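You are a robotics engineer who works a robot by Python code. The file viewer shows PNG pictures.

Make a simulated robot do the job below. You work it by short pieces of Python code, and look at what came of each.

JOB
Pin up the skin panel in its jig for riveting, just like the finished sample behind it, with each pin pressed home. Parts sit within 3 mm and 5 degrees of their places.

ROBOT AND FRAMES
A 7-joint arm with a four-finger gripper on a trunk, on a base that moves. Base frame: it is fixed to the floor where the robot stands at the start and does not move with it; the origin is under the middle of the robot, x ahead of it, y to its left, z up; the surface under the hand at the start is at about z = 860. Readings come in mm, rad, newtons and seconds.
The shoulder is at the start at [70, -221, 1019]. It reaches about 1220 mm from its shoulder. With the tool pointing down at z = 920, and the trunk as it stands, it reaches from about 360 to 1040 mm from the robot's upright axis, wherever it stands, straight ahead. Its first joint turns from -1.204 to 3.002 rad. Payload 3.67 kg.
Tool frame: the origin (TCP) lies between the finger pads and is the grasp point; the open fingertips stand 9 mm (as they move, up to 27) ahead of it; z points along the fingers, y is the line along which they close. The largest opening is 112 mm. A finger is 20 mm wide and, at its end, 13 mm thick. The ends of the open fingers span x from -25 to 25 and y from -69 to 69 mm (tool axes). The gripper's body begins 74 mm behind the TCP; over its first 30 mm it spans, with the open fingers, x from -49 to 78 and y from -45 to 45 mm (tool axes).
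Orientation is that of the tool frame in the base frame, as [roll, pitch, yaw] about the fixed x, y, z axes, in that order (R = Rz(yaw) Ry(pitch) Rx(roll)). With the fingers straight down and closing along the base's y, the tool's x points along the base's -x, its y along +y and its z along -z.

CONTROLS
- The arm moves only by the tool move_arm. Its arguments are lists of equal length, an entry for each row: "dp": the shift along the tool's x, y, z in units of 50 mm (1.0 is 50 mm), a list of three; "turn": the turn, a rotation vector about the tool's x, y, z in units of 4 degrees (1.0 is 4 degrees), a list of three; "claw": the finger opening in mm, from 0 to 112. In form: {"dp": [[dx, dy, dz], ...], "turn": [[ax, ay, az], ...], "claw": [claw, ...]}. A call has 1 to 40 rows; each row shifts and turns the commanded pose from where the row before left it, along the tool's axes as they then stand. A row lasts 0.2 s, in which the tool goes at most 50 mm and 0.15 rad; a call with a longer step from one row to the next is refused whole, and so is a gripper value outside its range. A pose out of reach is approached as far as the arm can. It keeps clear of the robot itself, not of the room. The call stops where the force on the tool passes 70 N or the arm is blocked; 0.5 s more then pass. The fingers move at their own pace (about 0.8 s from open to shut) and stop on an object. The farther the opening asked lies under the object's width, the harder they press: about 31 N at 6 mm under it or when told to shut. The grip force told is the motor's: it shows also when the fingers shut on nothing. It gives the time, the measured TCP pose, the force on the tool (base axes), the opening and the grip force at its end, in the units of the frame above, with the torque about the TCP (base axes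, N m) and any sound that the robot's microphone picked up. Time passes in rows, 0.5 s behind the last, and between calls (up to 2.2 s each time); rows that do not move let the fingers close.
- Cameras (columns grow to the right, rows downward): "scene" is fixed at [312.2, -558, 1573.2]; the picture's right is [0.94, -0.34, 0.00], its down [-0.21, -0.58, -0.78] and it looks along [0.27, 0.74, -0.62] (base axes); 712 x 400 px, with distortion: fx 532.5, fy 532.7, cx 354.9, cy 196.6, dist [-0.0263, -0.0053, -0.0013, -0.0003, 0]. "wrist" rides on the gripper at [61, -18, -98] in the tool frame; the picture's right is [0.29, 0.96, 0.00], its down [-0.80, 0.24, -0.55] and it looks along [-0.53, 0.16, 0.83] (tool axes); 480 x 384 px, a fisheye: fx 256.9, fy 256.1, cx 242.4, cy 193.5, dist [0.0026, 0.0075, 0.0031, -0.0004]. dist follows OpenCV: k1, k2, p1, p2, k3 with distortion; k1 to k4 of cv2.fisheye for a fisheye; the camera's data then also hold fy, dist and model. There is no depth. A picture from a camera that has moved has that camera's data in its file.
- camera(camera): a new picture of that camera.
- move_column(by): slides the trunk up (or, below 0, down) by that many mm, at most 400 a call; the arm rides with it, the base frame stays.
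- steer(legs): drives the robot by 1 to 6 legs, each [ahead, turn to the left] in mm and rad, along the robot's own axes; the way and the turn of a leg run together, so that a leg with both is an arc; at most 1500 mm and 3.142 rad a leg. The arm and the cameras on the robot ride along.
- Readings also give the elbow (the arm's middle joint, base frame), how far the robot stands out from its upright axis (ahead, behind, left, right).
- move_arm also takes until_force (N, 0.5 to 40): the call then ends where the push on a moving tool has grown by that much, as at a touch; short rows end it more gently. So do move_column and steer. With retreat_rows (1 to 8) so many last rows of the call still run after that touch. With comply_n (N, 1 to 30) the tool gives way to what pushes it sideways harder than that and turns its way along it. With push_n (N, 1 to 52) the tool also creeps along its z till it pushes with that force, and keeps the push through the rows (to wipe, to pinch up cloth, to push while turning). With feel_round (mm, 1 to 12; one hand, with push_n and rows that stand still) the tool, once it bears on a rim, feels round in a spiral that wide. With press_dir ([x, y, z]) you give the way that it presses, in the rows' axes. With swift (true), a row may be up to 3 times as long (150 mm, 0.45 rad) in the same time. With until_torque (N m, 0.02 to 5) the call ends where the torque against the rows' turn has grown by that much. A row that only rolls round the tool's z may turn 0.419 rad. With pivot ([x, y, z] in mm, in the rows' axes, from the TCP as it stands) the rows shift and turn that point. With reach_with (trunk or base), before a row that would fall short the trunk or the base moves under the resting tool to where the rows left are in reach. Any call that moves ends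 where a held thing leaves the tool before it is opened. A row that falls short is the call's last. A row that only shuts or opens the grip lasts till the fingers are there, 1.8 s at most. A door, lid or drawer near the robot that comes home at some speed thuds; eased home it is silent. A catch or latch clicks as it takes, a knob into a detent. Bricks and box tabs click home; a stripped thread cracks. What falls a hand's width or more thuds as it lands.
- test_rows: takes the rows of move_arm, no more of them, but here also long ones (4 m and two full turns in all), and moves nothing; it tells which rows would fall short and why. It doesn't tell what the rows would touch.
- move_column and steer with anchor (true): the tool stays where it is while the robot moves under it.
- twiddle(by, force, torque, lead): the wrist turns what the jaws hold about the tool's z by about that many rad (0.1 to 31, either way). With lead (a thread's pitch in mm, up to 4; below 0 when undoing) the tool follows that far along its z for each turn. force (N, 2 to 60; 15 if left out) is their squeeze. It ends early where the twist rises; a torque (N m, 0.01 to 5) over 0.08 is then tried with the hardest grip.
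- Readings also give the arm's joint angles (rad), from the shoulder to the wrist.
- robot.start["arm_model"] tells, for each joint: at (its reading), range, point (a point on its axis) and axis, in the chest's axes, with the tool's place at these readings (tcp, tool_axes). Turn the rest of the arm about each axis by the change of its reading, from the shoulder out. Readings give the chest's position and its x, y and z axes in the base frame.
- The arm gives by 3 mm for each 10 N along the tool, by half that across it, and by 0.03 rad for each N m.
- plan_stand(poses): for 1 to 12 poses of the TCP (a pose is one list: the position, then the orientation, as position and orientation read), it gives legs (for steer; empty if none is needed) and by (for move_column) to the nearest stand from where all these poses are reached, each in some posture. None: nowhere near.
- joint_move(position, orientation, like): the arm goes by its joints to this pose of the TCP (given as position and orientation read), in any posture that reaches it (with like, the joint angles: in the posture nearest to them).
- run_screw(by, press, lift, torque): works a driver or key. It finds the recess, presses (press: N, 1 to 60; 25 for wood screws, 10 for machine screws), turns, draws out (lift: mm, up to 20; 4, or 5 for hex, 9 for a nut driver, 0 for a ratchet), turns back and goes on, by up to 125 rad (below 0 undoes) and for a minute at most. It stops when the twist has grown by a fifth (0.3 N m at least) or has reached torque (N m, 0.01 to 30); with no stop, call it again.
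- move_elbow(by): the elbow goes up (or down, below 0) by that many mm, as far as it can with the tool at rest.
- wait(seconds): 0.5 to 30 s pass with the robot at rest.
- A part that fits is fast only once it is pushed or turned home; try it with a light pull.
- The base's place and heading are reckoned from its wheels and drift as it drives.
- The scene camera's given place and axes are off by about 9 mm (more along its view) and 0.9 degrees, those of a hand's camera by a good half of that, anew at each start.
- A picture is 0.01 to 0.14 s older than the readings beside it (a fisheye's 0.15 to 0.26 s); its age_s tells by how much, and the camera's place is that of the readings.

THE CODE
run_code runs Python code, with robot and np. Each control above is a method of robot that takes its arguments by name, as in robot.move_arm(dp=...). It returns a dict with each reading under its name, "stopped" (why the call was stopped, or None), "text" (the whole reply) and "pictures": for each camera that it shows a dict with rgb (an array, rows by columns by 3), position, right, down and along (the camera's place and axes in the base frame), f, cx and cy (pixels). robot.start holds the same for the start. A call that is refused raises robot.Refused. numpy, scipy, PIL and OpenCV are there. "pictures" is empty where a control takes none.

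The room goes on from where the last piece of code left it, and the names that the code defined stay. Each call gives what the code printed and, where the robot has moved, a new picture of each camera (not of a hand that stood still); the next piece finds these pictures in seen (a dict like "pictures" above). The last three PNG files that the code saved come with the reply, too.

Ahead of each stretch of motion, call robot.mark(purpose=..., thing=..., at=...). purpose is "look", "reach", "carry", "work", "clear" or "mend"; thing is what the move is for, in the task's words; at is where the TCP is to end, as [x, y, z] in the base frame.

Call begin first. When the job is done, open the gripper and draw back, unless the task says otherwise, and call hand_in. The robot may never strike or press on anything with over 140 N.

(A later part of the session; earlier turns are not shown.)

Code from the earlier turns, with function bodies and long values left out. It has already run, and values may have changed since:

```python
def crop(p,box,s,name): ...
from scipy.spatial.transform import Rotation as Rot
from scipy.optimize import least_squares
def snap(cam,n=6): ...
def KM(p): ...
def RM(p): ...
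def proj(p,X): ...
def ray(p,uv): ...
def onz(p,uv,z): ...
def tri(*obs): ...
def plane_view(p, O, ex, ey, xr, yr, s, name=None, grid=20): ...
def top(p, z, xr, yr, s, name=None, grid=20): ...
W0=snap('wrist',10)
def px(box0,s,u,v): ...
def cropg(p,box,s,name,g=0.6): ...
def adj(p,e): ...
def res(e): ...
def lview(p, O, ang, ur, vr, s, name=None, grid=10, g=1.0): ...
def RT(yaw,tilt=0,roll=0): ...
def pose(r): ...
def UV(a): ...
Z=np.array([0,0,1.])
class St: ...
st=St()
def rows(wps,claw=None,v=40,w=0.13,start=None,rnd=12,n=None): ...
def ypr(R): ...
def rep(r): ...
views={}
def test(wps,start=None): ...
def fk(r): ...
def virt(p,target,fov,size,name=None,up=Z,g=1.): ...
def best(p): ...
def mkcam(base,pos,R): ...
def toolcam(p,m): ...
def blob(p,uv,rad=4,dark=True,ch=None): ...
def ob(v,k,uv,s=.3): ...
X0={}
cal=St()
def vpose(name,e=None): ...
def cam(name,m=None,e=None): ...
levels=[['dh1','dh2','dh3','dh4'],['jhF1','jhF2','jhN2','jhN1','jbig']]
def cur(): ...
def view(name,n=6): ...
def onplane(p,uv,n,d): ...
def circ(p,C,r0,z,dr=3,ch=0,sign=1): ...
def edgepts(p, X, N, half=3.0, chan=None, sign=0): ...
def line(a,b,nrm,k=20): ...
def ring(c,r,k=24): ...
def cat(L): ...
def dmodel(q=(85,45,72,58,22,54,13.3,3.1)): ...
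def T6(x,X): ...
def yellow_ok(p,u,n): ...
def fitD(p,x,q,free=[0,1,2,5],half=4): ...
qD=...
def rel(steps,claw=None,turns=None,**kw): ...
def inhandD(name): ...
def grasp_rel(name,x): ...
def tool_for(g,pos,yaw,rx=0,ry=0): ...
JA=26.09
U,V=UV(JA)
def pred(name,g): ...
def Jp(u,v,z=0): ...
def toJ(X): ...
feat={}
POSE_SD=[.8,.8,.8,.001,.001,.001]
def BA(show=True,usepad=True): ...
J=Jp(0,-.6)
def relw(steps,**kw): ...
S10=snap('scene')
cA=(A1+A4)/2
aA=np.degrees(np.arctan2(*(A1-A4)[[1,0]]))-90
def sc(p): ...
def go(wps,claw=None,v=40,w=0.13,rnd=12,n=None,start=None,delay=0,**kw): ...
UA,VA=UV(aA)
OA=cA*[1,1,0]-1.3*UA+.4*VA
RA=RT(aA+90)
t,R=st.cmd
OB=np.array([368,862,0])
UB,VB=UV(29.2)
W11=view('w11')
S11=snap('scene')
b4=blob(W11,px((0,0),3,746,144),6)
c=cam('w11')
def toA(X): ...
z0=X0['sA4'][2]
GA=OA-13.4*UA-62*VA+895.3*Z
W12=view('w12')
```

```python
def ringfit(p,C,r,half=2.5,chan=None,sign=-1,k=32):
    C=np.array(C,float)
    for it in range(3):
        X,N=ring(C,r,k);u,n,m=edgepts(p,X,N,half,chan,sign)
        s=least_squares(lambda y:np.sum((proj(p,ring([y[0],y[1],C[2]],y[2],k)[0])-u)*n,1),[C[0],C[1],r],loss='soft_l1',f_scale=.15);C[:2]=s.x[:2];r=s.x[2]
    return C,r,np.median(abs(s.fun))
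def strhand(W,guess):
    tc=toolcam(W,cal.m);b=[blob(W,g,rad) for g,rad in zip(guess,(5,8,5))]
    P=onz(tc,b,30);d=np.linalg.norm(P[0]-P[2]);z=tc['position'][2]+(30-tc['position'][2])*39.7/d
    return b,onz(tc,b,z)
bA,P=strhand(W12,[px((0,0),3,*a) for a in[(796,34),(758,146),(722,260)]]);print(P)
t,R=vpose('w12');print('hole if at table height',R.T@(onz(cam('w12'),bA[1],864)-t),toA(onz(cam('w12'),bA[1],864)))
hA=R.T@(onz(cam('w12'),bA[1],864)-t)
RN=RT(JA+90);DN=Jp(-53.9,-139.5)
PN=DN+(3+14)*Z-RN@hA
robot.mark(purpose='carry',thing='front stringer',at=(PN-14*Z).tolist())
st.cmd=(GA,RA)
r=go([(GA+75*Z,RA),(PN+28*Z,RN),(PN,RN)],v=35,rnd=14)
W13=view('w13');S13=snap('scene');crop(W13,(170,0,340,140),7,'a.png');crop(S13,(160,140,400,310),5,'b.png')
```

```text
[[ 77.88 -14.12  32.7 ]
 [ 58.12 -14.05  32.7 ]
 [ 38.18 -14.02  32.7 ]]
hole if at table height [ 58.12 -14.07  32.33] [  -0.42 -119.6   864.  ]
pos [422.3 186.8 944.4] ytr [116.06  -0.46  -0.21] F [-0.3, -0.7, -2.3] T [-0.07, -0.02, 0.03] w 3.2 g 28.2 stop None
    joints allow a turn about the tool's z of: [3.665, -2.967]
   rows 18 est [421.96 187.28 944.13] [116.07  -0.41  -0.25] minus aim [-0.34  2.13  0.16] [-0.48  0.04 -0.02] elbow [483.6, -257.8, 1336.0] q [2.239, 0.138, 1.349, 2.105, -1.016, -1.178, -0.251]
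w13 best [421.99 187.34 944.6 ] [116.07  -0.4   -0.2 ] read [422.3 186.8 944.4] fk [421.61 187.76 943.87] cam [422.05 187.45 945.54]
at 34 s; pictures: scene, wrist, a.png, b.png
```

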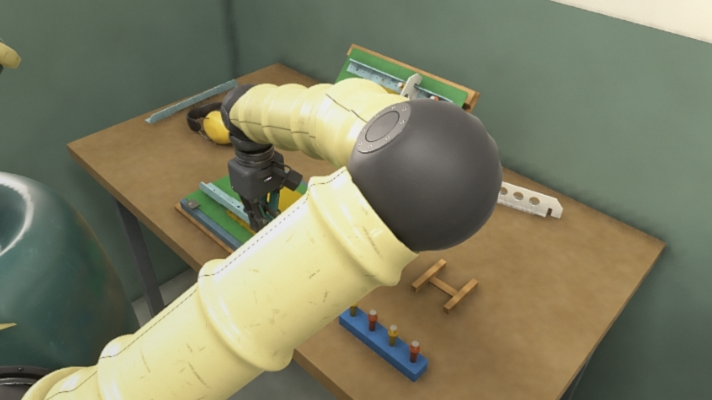

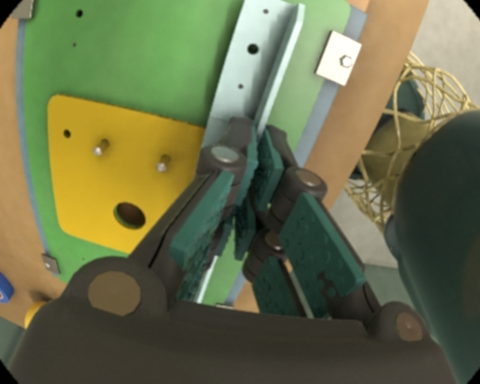

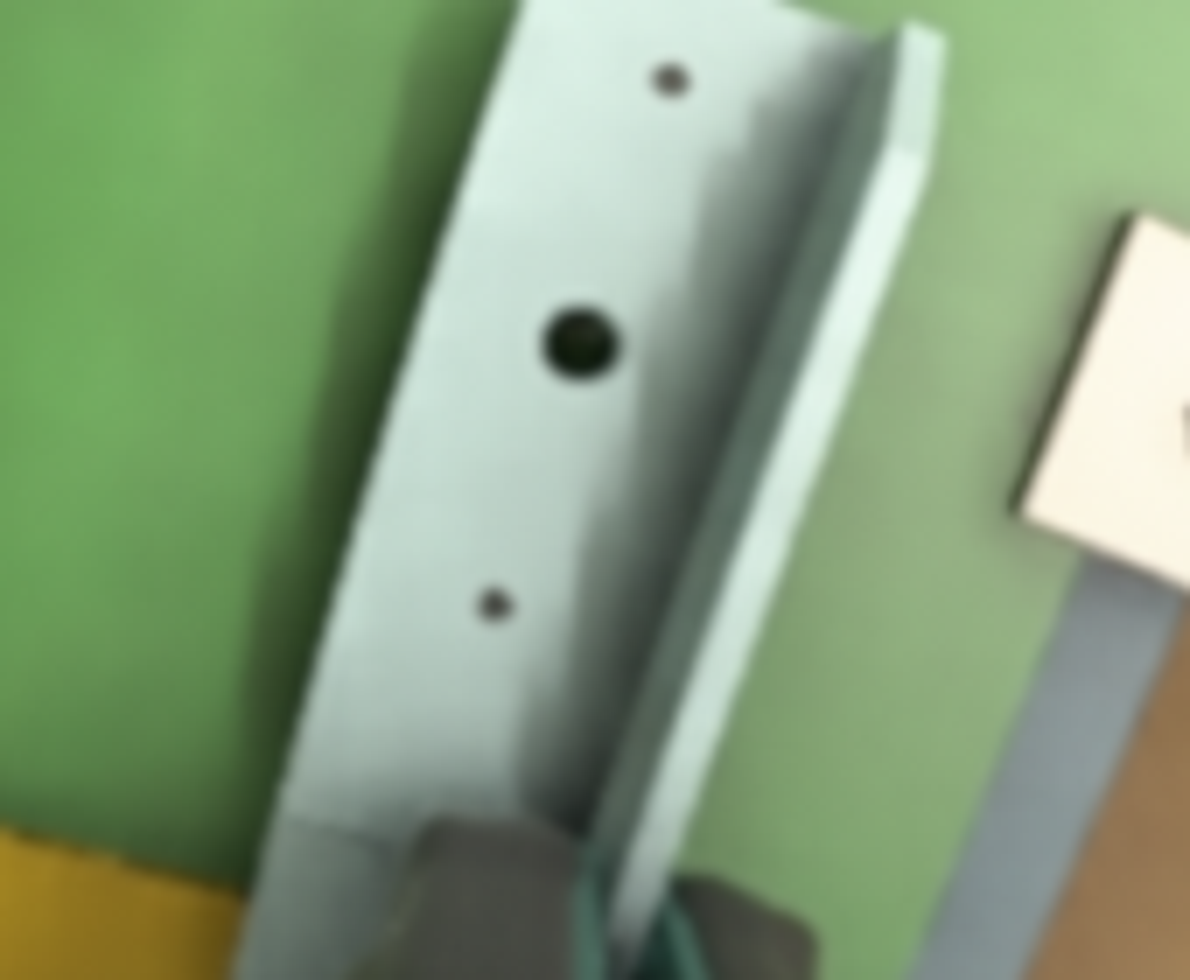

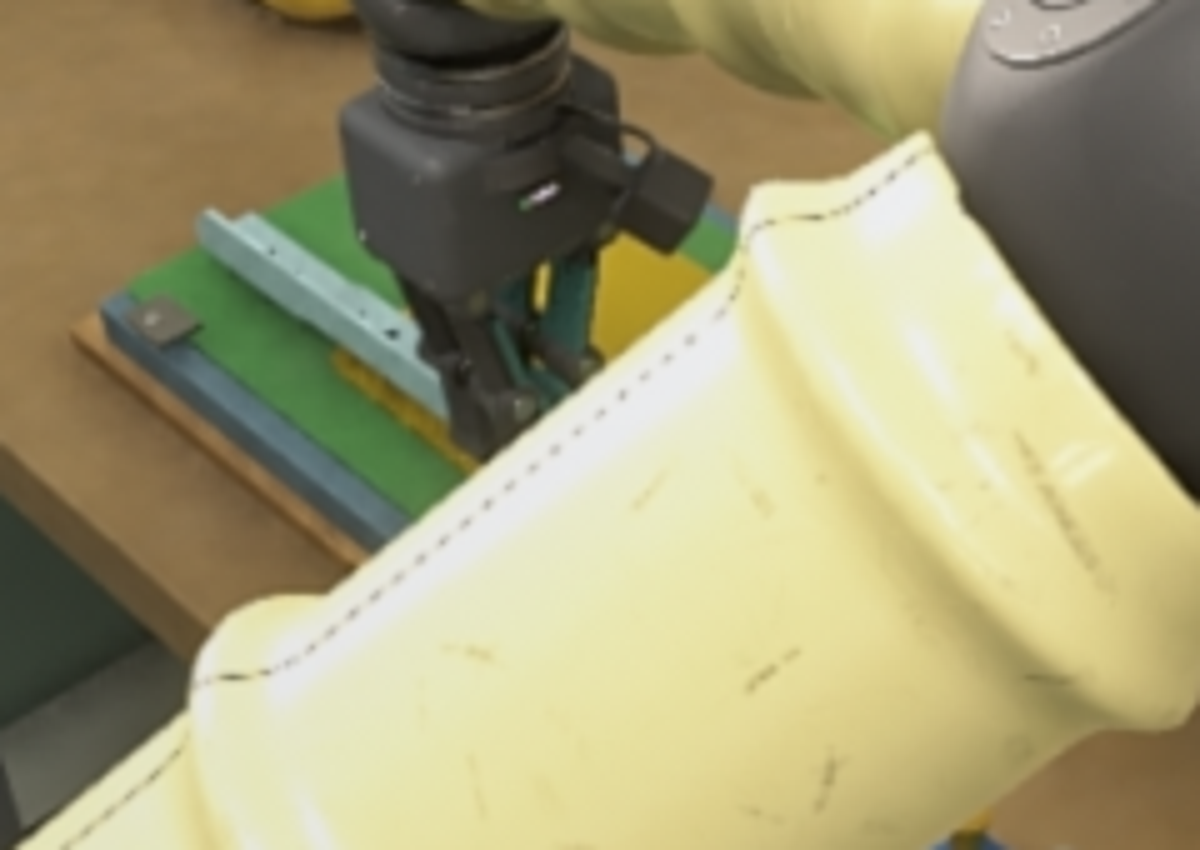

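```python
c=cam('w13')
ob('w13','jhF1',blob(W13,proj(c,X0['jhF1']),5,ch=1),.3)
ob('w13','jpF-120',blob(W13,proj(c,Jp(54.2,-119.5)),3,ch=1),.25);ob('S','jpF-120',feat[('F',-120)],.3);ob('w0','jpF-120',blob(W0,px((290,0),4,304,283),2.5,ch=1),.3);levels[1].append('jpF-120')
# the seated doubler as a landmark
xs=np.r_[J+2.5*Z+.5*U,0,0,JA-90.6]
for v,p in(('w10',cam('w10')),('w13',c),('S',sc(S11))):
    x,e,n=fitD(p,xs,qD,[0,1,2,5] if v!='S' else [0,1,5],4 if v!='S' else 2);print(v,toJ(x[:3]),x[5]-JA+90,e,n)
    for k,a in dict(eD0=(0,0,0),eD1=(57.6,53.8,0),eD2=(84,-30,0)).items(): ob(v,k,proj(p,T6(x,np.array(a,float))),.3)
levels.append(['eD0','eD1','eD2'])
BA(('jh','eD'))
b,P=strhand(W13,bA);print(np.array(b)-bA,P)
t,R=vpose('w13');print('hole',toJ(t+R@hA),'far hole',toJ(t+R@(hA+[-240,0,0])),ypr(R))
cropg(W13,(238,34,268,64),25,'a.png',.35)
lview(cam('w13'),J,JA,(-120,110),(-190,130),4,'b.png',20);
```

```text
w10 [ 1.25 -0.5   3.24] -0.857357045457988 0.20384848297089087 120
w13 [ 1.6  -0.61  1.53] -0.9884431654863164 0.14412376084078155 119
S [1.85 1.57 2.5 ] -0.5690594664879285 0.14550028783197516 168
cost 35.58126888904245 171 scene [5.56 9.85 0.49] [-0.09 -0.81 -0.32] mount [-0.57 -0.91  0.13] [ 0.06 -0.43 -0.29] sd [0.46 0.29 1.05] [0.07 0.08 0.08] pad [-0.35  0.2   0.62 -0.87]
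w1 [-0.48 -1.33 -0.24] [-0.   -0.02 -0.03]
w2 [ 0.15 -0.14 -0.92] [-0.01  0.01 -0.  ]
w3 [-0.25 -0.06 -0.04] [-0.    0.    0.01]
w7 [ 0.75 -0.21  0.04] [ 0.02  0.   -0.02]
w8 [ 0.14  0.2  -0.85] [0.01 0.01 0.  ]
w10 [0.09 0.23 0.16] [ 0.  0. -0.]
w11 [-0.61 -0.12 -0.08] [ 0.   -0.    0.02]
w13 [-0.22  0.29  1.67] [ 0.   -0.01  0.02]
jhF1 [557.65 186.62 894.29] [0.42 0.49 1.01] J [  54.25 -139.58   -0.36] {'S': 0.1, 'w0': 0.1, 'w2': 0.3, 'w13': 0.2}
jhF2 [521.69 260.16 894.34] [0.5  0.62 1.02] J [ 54.29 -57.72  -0.31] {'S': 0.1, 'w0': 0.1, 'w2': 0.1}
jhN2 [424.41 212.51 894.41] [0.59 0.75 1.02] J [-54.04 -57.73  -0.24] {'S': 0.0, 'w1': 0.1}
eD0 [448.9  288.32 898.3 ] [0.55 1.02 1.24] J [ 1.3  -0.42  3.65] {'S': 0.3, 'w10': 0.0, 'w13': 0.1}
eD1 [521.99 259.16 898.33] [0.66 0.81 1.23] J [ 54.12 -58.75   3.68] {'S': 0.3, 'w10': 0.0, 'w13': 0.1}
eD2 [457.53 199.68 898.35] [0.49 0.58 1.23] J [-29.93 -83.83   3.7 ] {'S': 0.1, 'w10': 0.0, 'w13': 0.0}
[[0.52 0.02]
 [0.08 0.24]
 [0.13 0.01]] [[ 77.9  -13.91  32.37]
 [ 57.99 -13.99  32.37]
 [ 38.2  -13.96  32.37]]
hole [ -53.39 -137.27   19.66] far hole [-53.4  102.72  17.96] [116.09  -0.4   -0.19]
at 34 s; pictures: a.png, b.png
```

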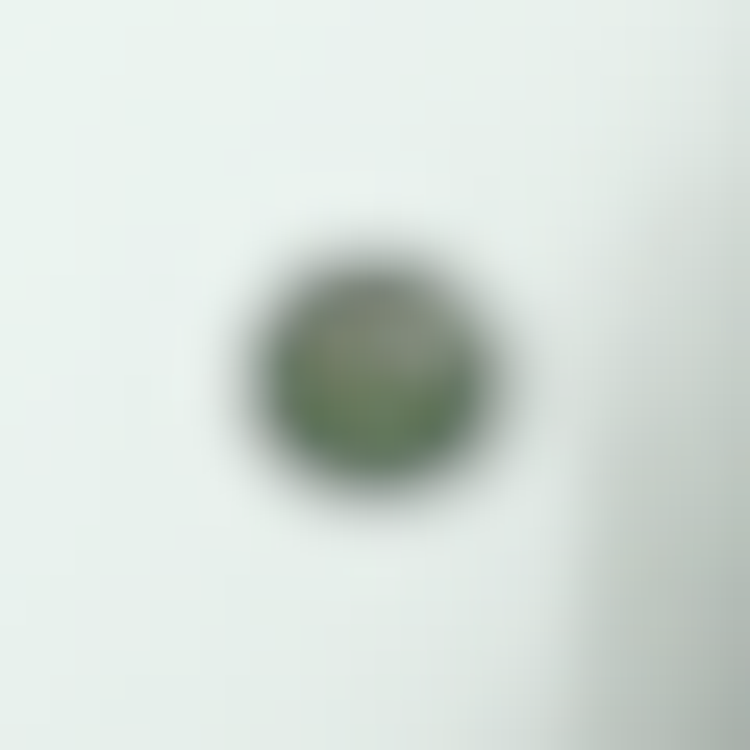

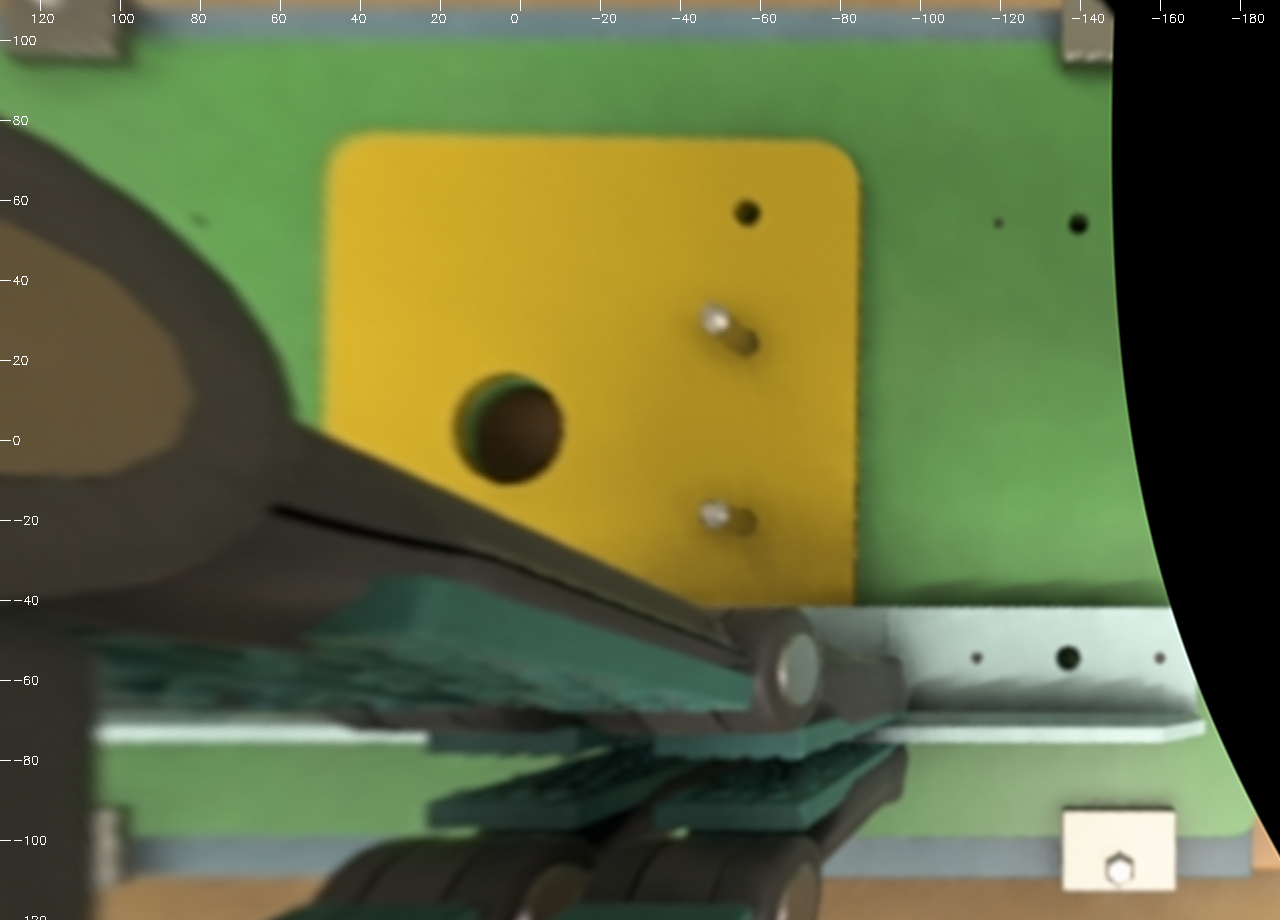

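```python
d=-.5*U-2.45*V
r=relw([d*.6-1*Z,d*.4-1.5*Z]+[-1.5*Z]*10,turns=[[.1,-.2,0],[.09,-.2,0]]+[[0,0,0]]*10,until_force=5)
W14=view('w14');S14=snap('scene')
def locate(name,pts,prior=True):
    # pts: list of (X, uv, sd): refine this view's pose against known landmarks
    X=np.array([a[0] for a in pts]);u=np.array([a[1] for a in pts]);sd=np.array([a[2] for a in pts])[:,None]
    s=least_squares(lambda e:np.r_[((proj(cam(name,e=e),X)-u)/sd).ravel(),e/POSE_SD],np.zeros(6),x_scale=POSE_SD,loss='soft_l1',f_scale=2)
    cal.v[name]=s.x;print(name,'corr',s.x[:3],np.degrees(s.x[3:]),'res',np.linalg.norm(proj(cam(name),X)-u,axis=1));return vpose(name)
def jigpts(name,skin=(),dbl=True):
    c=cam(name);pts=[]
    for X,rad in skin: pts.append((X,blob(views[name],proj(c,X),rad,ch=1),.3))
    if dbl:
        x,e,n=fitD(c,np.r_[X0['eD0'],0,0,JA-90.9],qD);print('doubler',toJ(x[:3]),x[5]-JA+90,e,n)
        for k,a in dict(eD0=(0,0,0),eD1=(57.6,53.8,0),eD2=(84,-30,0)).items(): pts.append((X0[k],proj(c,T6(x,np.array(a,float))),.3))
    return pts
t,R=locate('w14',jigpts('w14',[(X0['jhF1'],5),(X0['jpF-120'],3)]))
b,P=strhand(W14,bA);print(np.array(b)-bA);print('hole',toJ(t+R@hA),'far hole',toJ(t+R@(hA+[-240,0,0])),ypr(R))
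cropg(W14,(228,24,278,74),16,'a.png',.6);crop(S14,(160,160,280,250),9,'b.png')
```

```text
pos [423.1 182.5 941.1] ytr [116.23   0.46   0.21] F [-0.4, 1.0, 0.7] T [-0.08, -0.04, 0.01] w 3.2 g 27.9 stop stopped in row 4: the force on the tool changed by as much as was asked; the commanded pose now lies on the row's line, as far along as the tool got
    joints allow a turn about the tool's z of: [3.665, -2.967]
    stopped in row 4: the force on the tool changed by as much as was asked; the commanded pose now lies on the row's line, as far along as the tool got
   est [422.86 183.51 941.12] [116.2    0.43   0.18]
w14 best [422.68 183.66 941.19] [116.19   0.46   0.21] read [423.1 182.5 941.1] fk [422.61 184.53 941.15] cam [422.34 183.96 941.32]
doubler [ 0.82 -0.07  3.43] -0.8141967482493584 0.15947891129981628 119
w14 corr [0.49 0.06 0.08] [-0.   -0.   -0.01] res [0.08 0.04 0.08 0.04 0.09]
[[ 0.32 -0.07]
 [ 0.48 -1.  ]
 [ 0.01 -0.03]]
hole [ -53.53 -140.89   13.88] far hole [-53.9   99.1   15.79] [116.18   0.45   0.21]
at 36 s; pictures: scene, wrist, a.png, b.png
```

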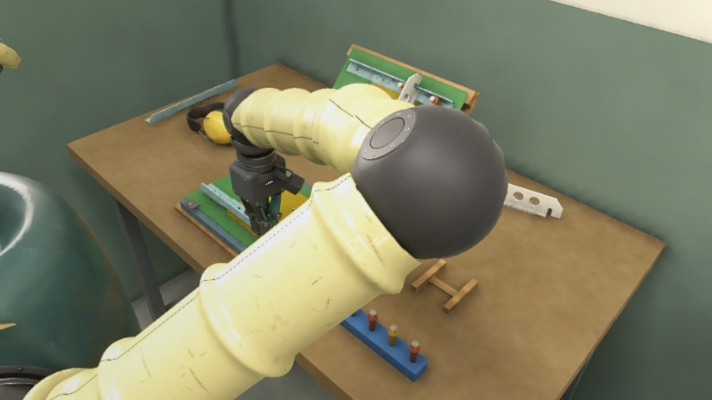

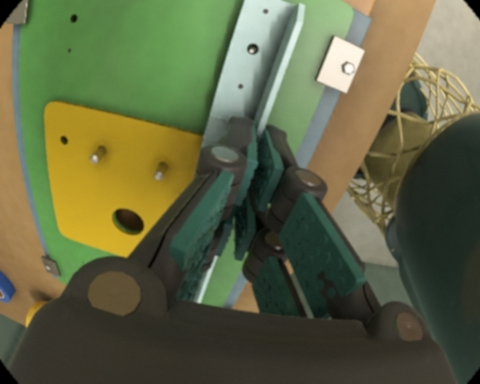

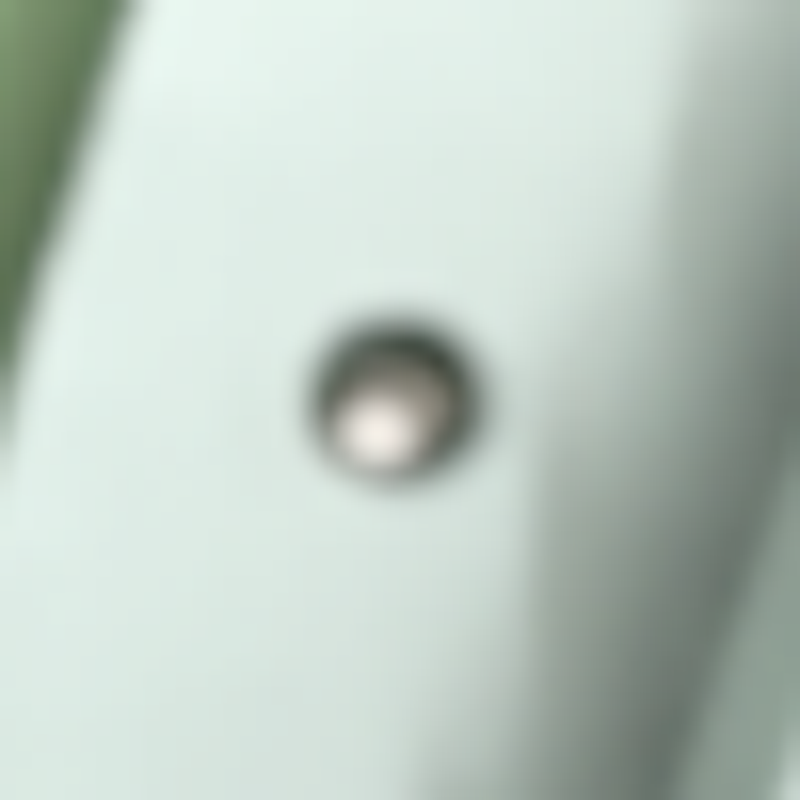

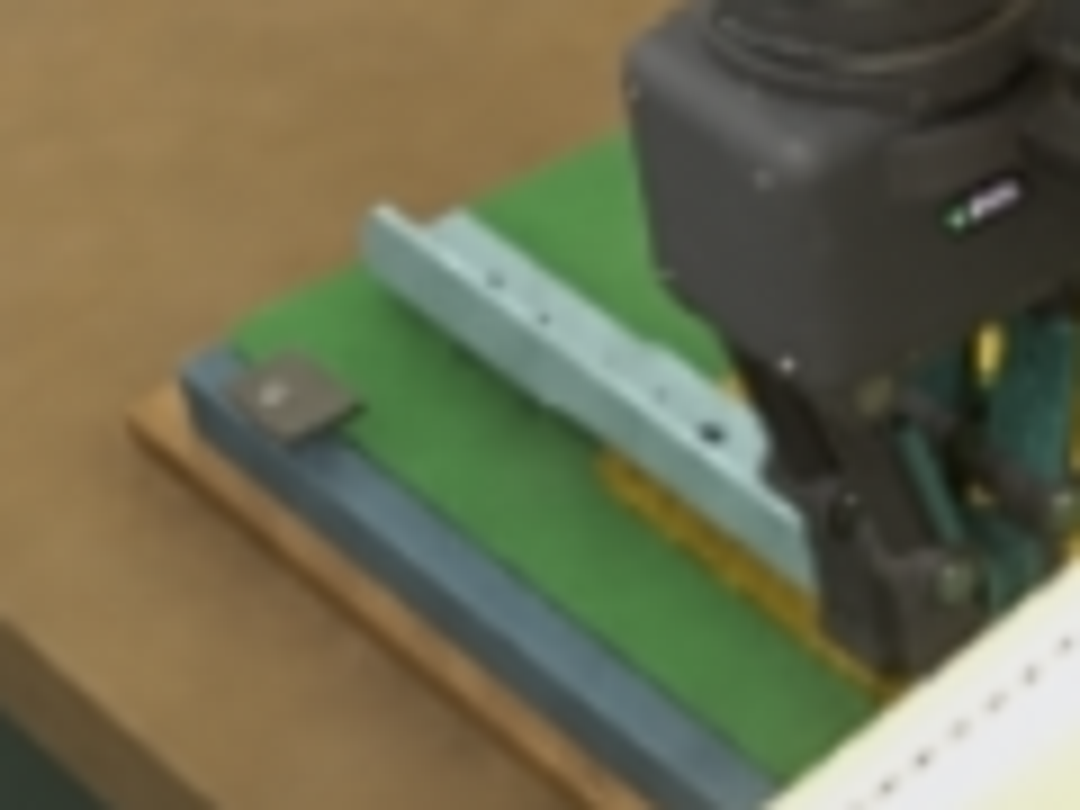

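```python
r=relw([.6*V-.6*Z]+[-1.5*Z]*8,until_force=10)
W15=view('w15');S15=snap('scene')
t,R=locate('w15',jigpts('w15',[(X0['jhF1'],5),(X0['jpF-120'],3)]))
print([blob(W15,bA[i],5)-bA[i] for i in(0,2)]);print('hole',toJ(t+R@hA),'far hole',toJ(t+R@(hA+[-240,0,0])),ypr(R))
cropg(W15,(228,24,278,74),16,'a.png',.6);lview(sc(S15),Jp(0,0,3),JA,(-110,0),(-40,150),6,'b.png');
```

```text
pos [423.  183.6 931.1] ytr [116.12   1.38   0.32] F [-0.2, 3.9, 4.4] T [0.41, 0.18, 0.08] w 3.2 g 27.9 stop None
    joints allow a turn about the tool's z of: [3.665, -2.967]
   est [422.56 184.29 930.94] [116.18   1.44   0.28]
w15 best [422.35 184.19 930.95] [116.18   1.44   0.28] read [423.  183.6 931.1] fk [422.13 184.97 930.78] cam [421.93 183.99 930.98]
doubler [0.88 0.05 2.87] -0.8687288600912098 0.12943717100185334 118
w15 corr [0.54 0.03 0.54] [ 0.   -0.01 -0.  ] res [0.13 0.09 0.01 0.03 0.01]
[array([ 0.88, -0.9 ]), array([0.12, 0.2 ])]
hole [ -53.52 -139.75    3.13] far hole [-53.91 100.18   9.16] [116.18   1.44   0.28]
at 38 s; pictures: scene, wrist, a.png, b.png
```

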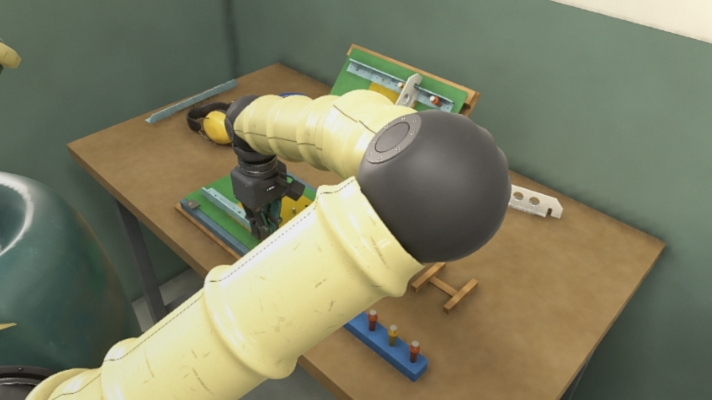

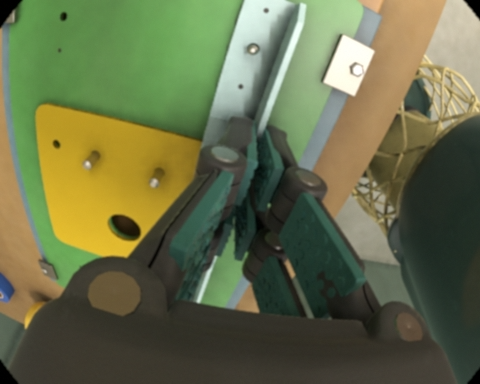

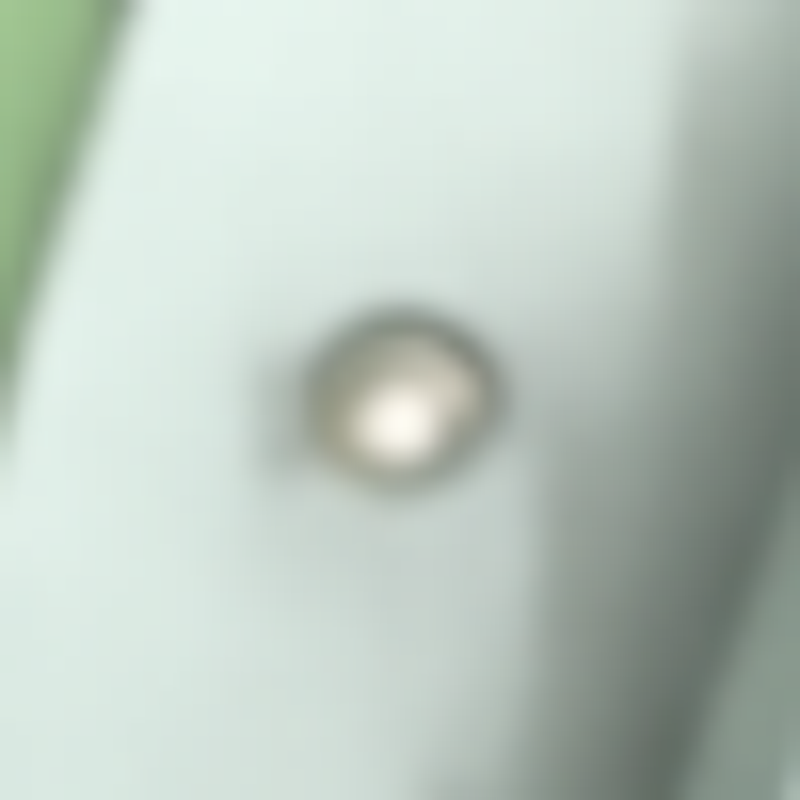

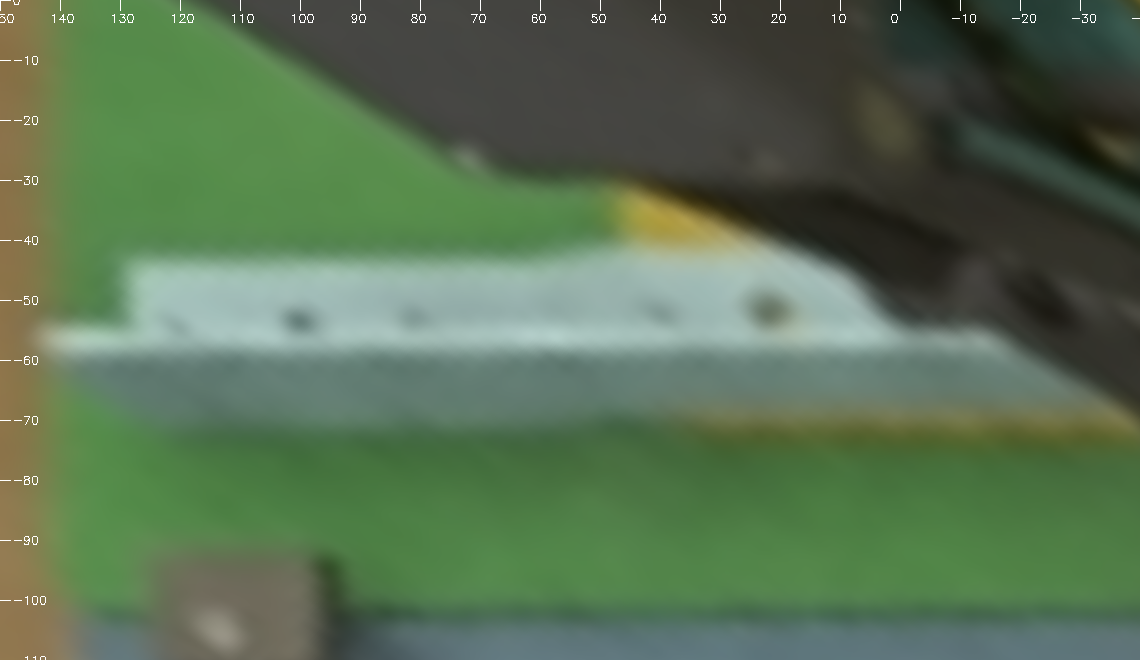

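```python
N1=onz(cam('S'),feat[('N',100)],894.35);print('skin hole',toJ(N1))
def farhole(S,guess,z=3.3): return toJ(onz(cam('S'),blob(S,proj(cam('S'),guess+z*Z),1.8,ch=1),894.35+z))
print(farhole(S15,N1))
robot.mark(purpose='clear',thing='front stringer',at=(st.cmd[0]+40*Z).tolist())
r=rel([[-.5,0,-.4],[0,0,0]],turns=[[0,-.8,0],[0,0,0]],claw=[0,16])
W16=view('w16');S16=snap('scene');print(farhole(S16,N1))
t,R=locate('w16',jigpts('w16',[(X0['jhF1'],5),(X0['jpF-120'],3)]))
lview(cam('w16'),Jp(0,0,3),JA,(-110,0),(-180,130),4.5,'a.png',20);lview(sc(S16),Jp(0,0,3),JA,(-110,0),(-40,150),6,'b.png')
cs=cam('S');print(onz(cs,[px((130,60),6,125,380),px((130,60),6,648,150),px((130,60),6,92,362)],860.5))
print('table',onz(cs,[(67,146),(277,63),(666,241),(345,398),(200,269)],860.5))
top(sc(S10),861,(150,560),(620,1000),3,'c.png',20);
```

```text
skin hole [-54.11 100.69  -0.3 ]
[-53.23 100.03   3.  ]
pos [422.7 182.7 928.6] ytr [116.17   1.03  -0.21] F [0.2, -0.8, -0.1] T [-0.03, -0.03, 0.0] w 15.8 g 0.2 stop None
    joints allow a turn about the tool's z of: [3.84, -2.967]
   est [422.33 183.33 928.69] [116.19   1.04  -0.18]
w16 best [422.1  183.31 928.99] [116.19   1.05  -0.17] read [422.7 182.7 928.6] fk [421.95 183.95 928.78] cam [421.64 183.26 929.59]
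[-53.51 100.01   3.  ]
doubler [1.   1.07 3.27] -0.8516262218851267 0.1453032089742793 101
w16 corr [ 0.82 -0.68 -0.18] [ 0.01  0.   -0.01] res [0.11 0.13 0.11 0.27 0.14]
[[244.85 767.08 860.5 ]
 [500.29 912.93 860.5 ]
 [232.13 787.92 860.5 ]]
table [[  44.59  719.41  860.5 ]
 [ 645.8  1023.03  860.5 ]
 [1179.19  -42.16  860.5 ]
 [ 462.01 -144.67  860.5 ]
 [ 297.38  190.8   860.5 ]]
at 38 s; pictures: scene, wrist, a.png, b.png, c.png
```

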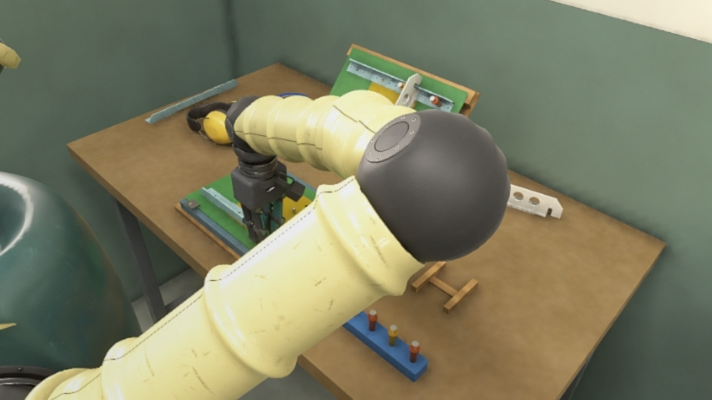

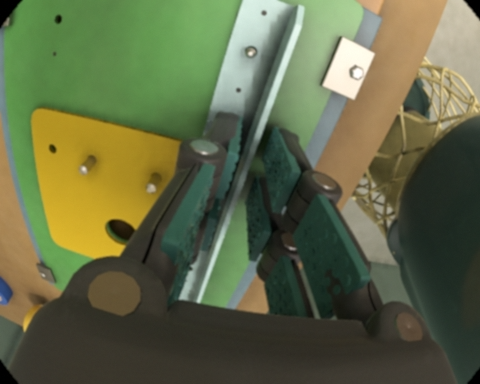

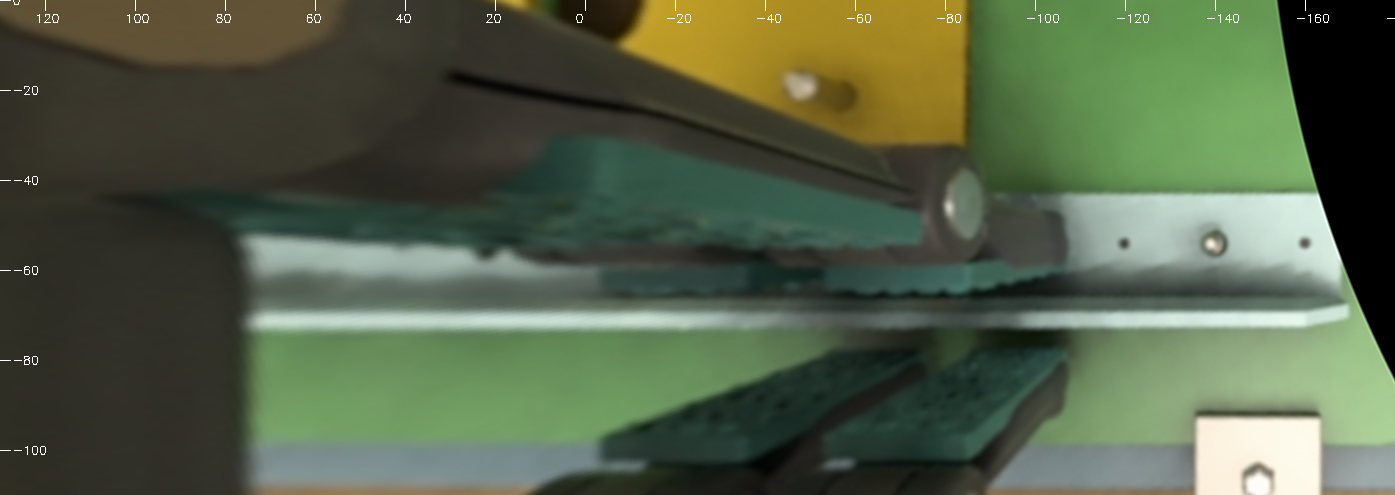

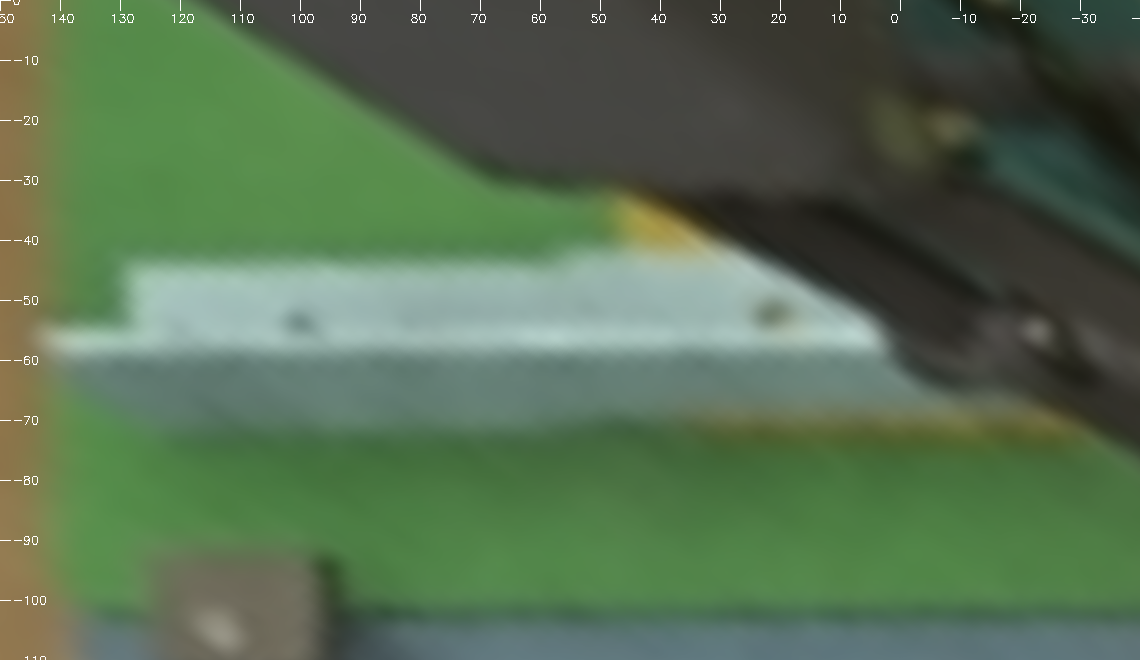

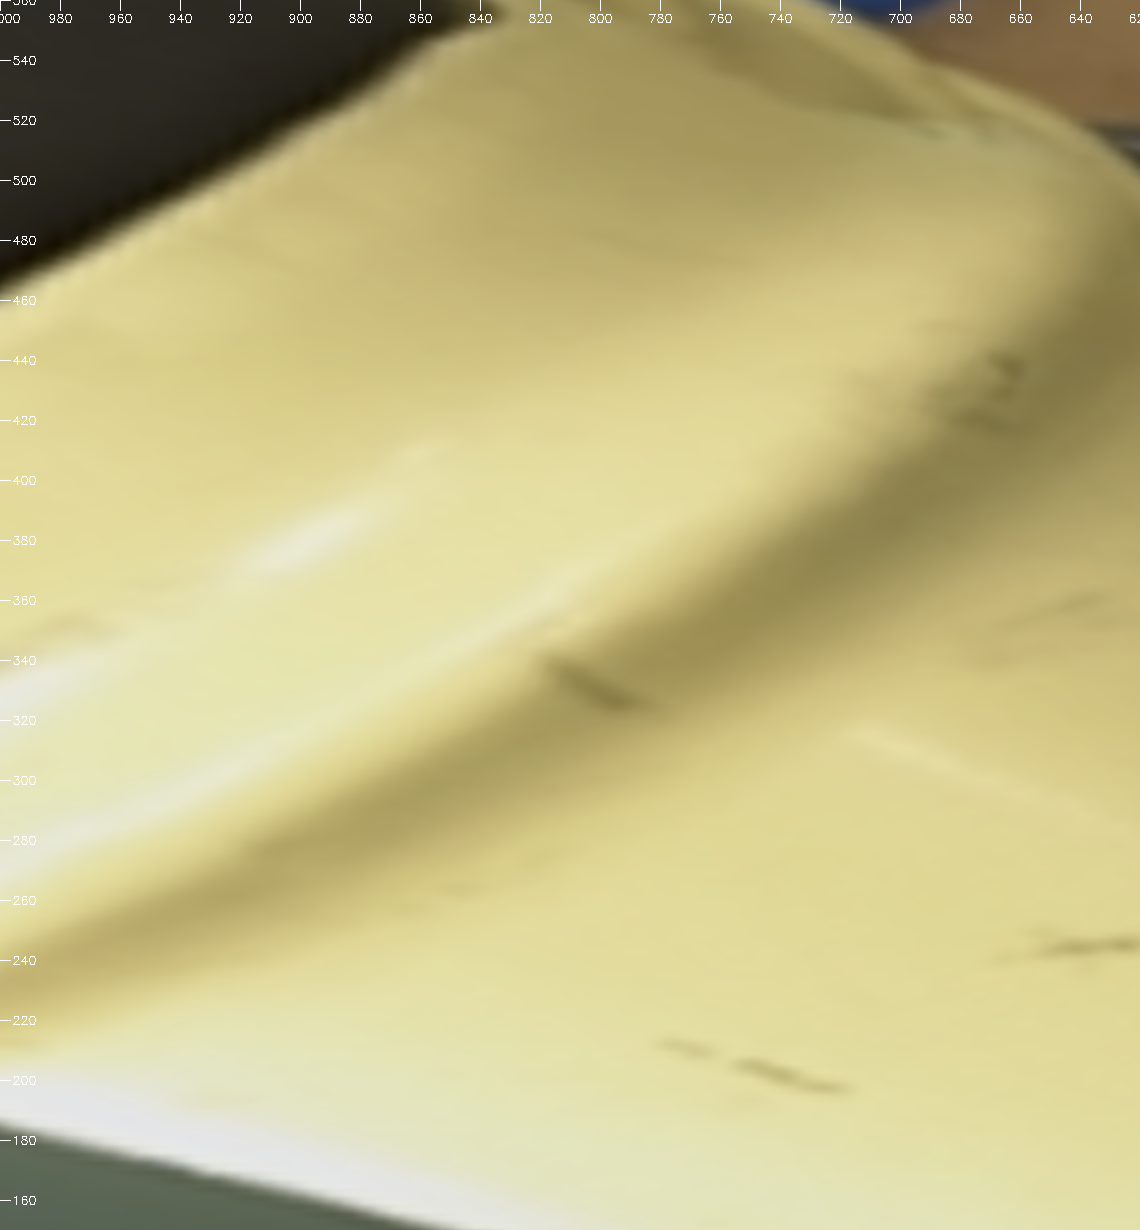

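```python
UB,VB=UV(29.7);OB=np.array([372.6,840,0])+1.6*VB
def P6(p,R): return list(map(float,p))+Rot.from_matrix(R).as_euler('xyz').tolist()
gB1=(OB+62*UB+895*Z,RT(209.7));pB1=(Jp(68,42.4,35),RT(296.1))
gB2=(OB-62*UB+895*Z,RT(29.7));pB2=(Jp(68,-81.6,35),RT(116.1))
up=lambda a,h=70:(a[0]+h*Z,a[1])
rest=[([954,155,915],RT(128)),(Jp(0,-75,60),RT(26)),([575,-131,920],RT(26)),([520,-18,920],RT(26)),(Jp(-54,100,60),RT(26))]
for L in([gB1,up(gB1),pB1],[gB2,up(gB2),pB2],[gB1,up(gB1),pB1]+rest,[gB2,up(gB2),pB2]+rest):
    print(robot.plan_stand(poses=[P6(*a) for a in L])['text'])
cropg(W13,(330,20,480,300),4,'a.png',.6);cropg(S11,(0,150,330,400),4,'b.png',.6)
top(sc(S11),861,(150,560),(520,1000),2.5,'c.png',20);
```

```text
legs: [[0.0, -1.405], [-456.2, 0.0], [0.0, 1.405]]
by: 0.0
legs: [[0.0, -1.571], [-225.0, 0.0], [0.0, 2.094]]
by: 0.0
legs: [[0.0, -1.571], [-300.0, 0.0], [0.0, 2.094]]
by: -100.0
legs: [[0.0, -1.571], [-300.0, 0.0], [0.0, 2.094]]
by: -100.0
at 38 s; pictures: scene, wrist, a.png, b.png, c.png
```

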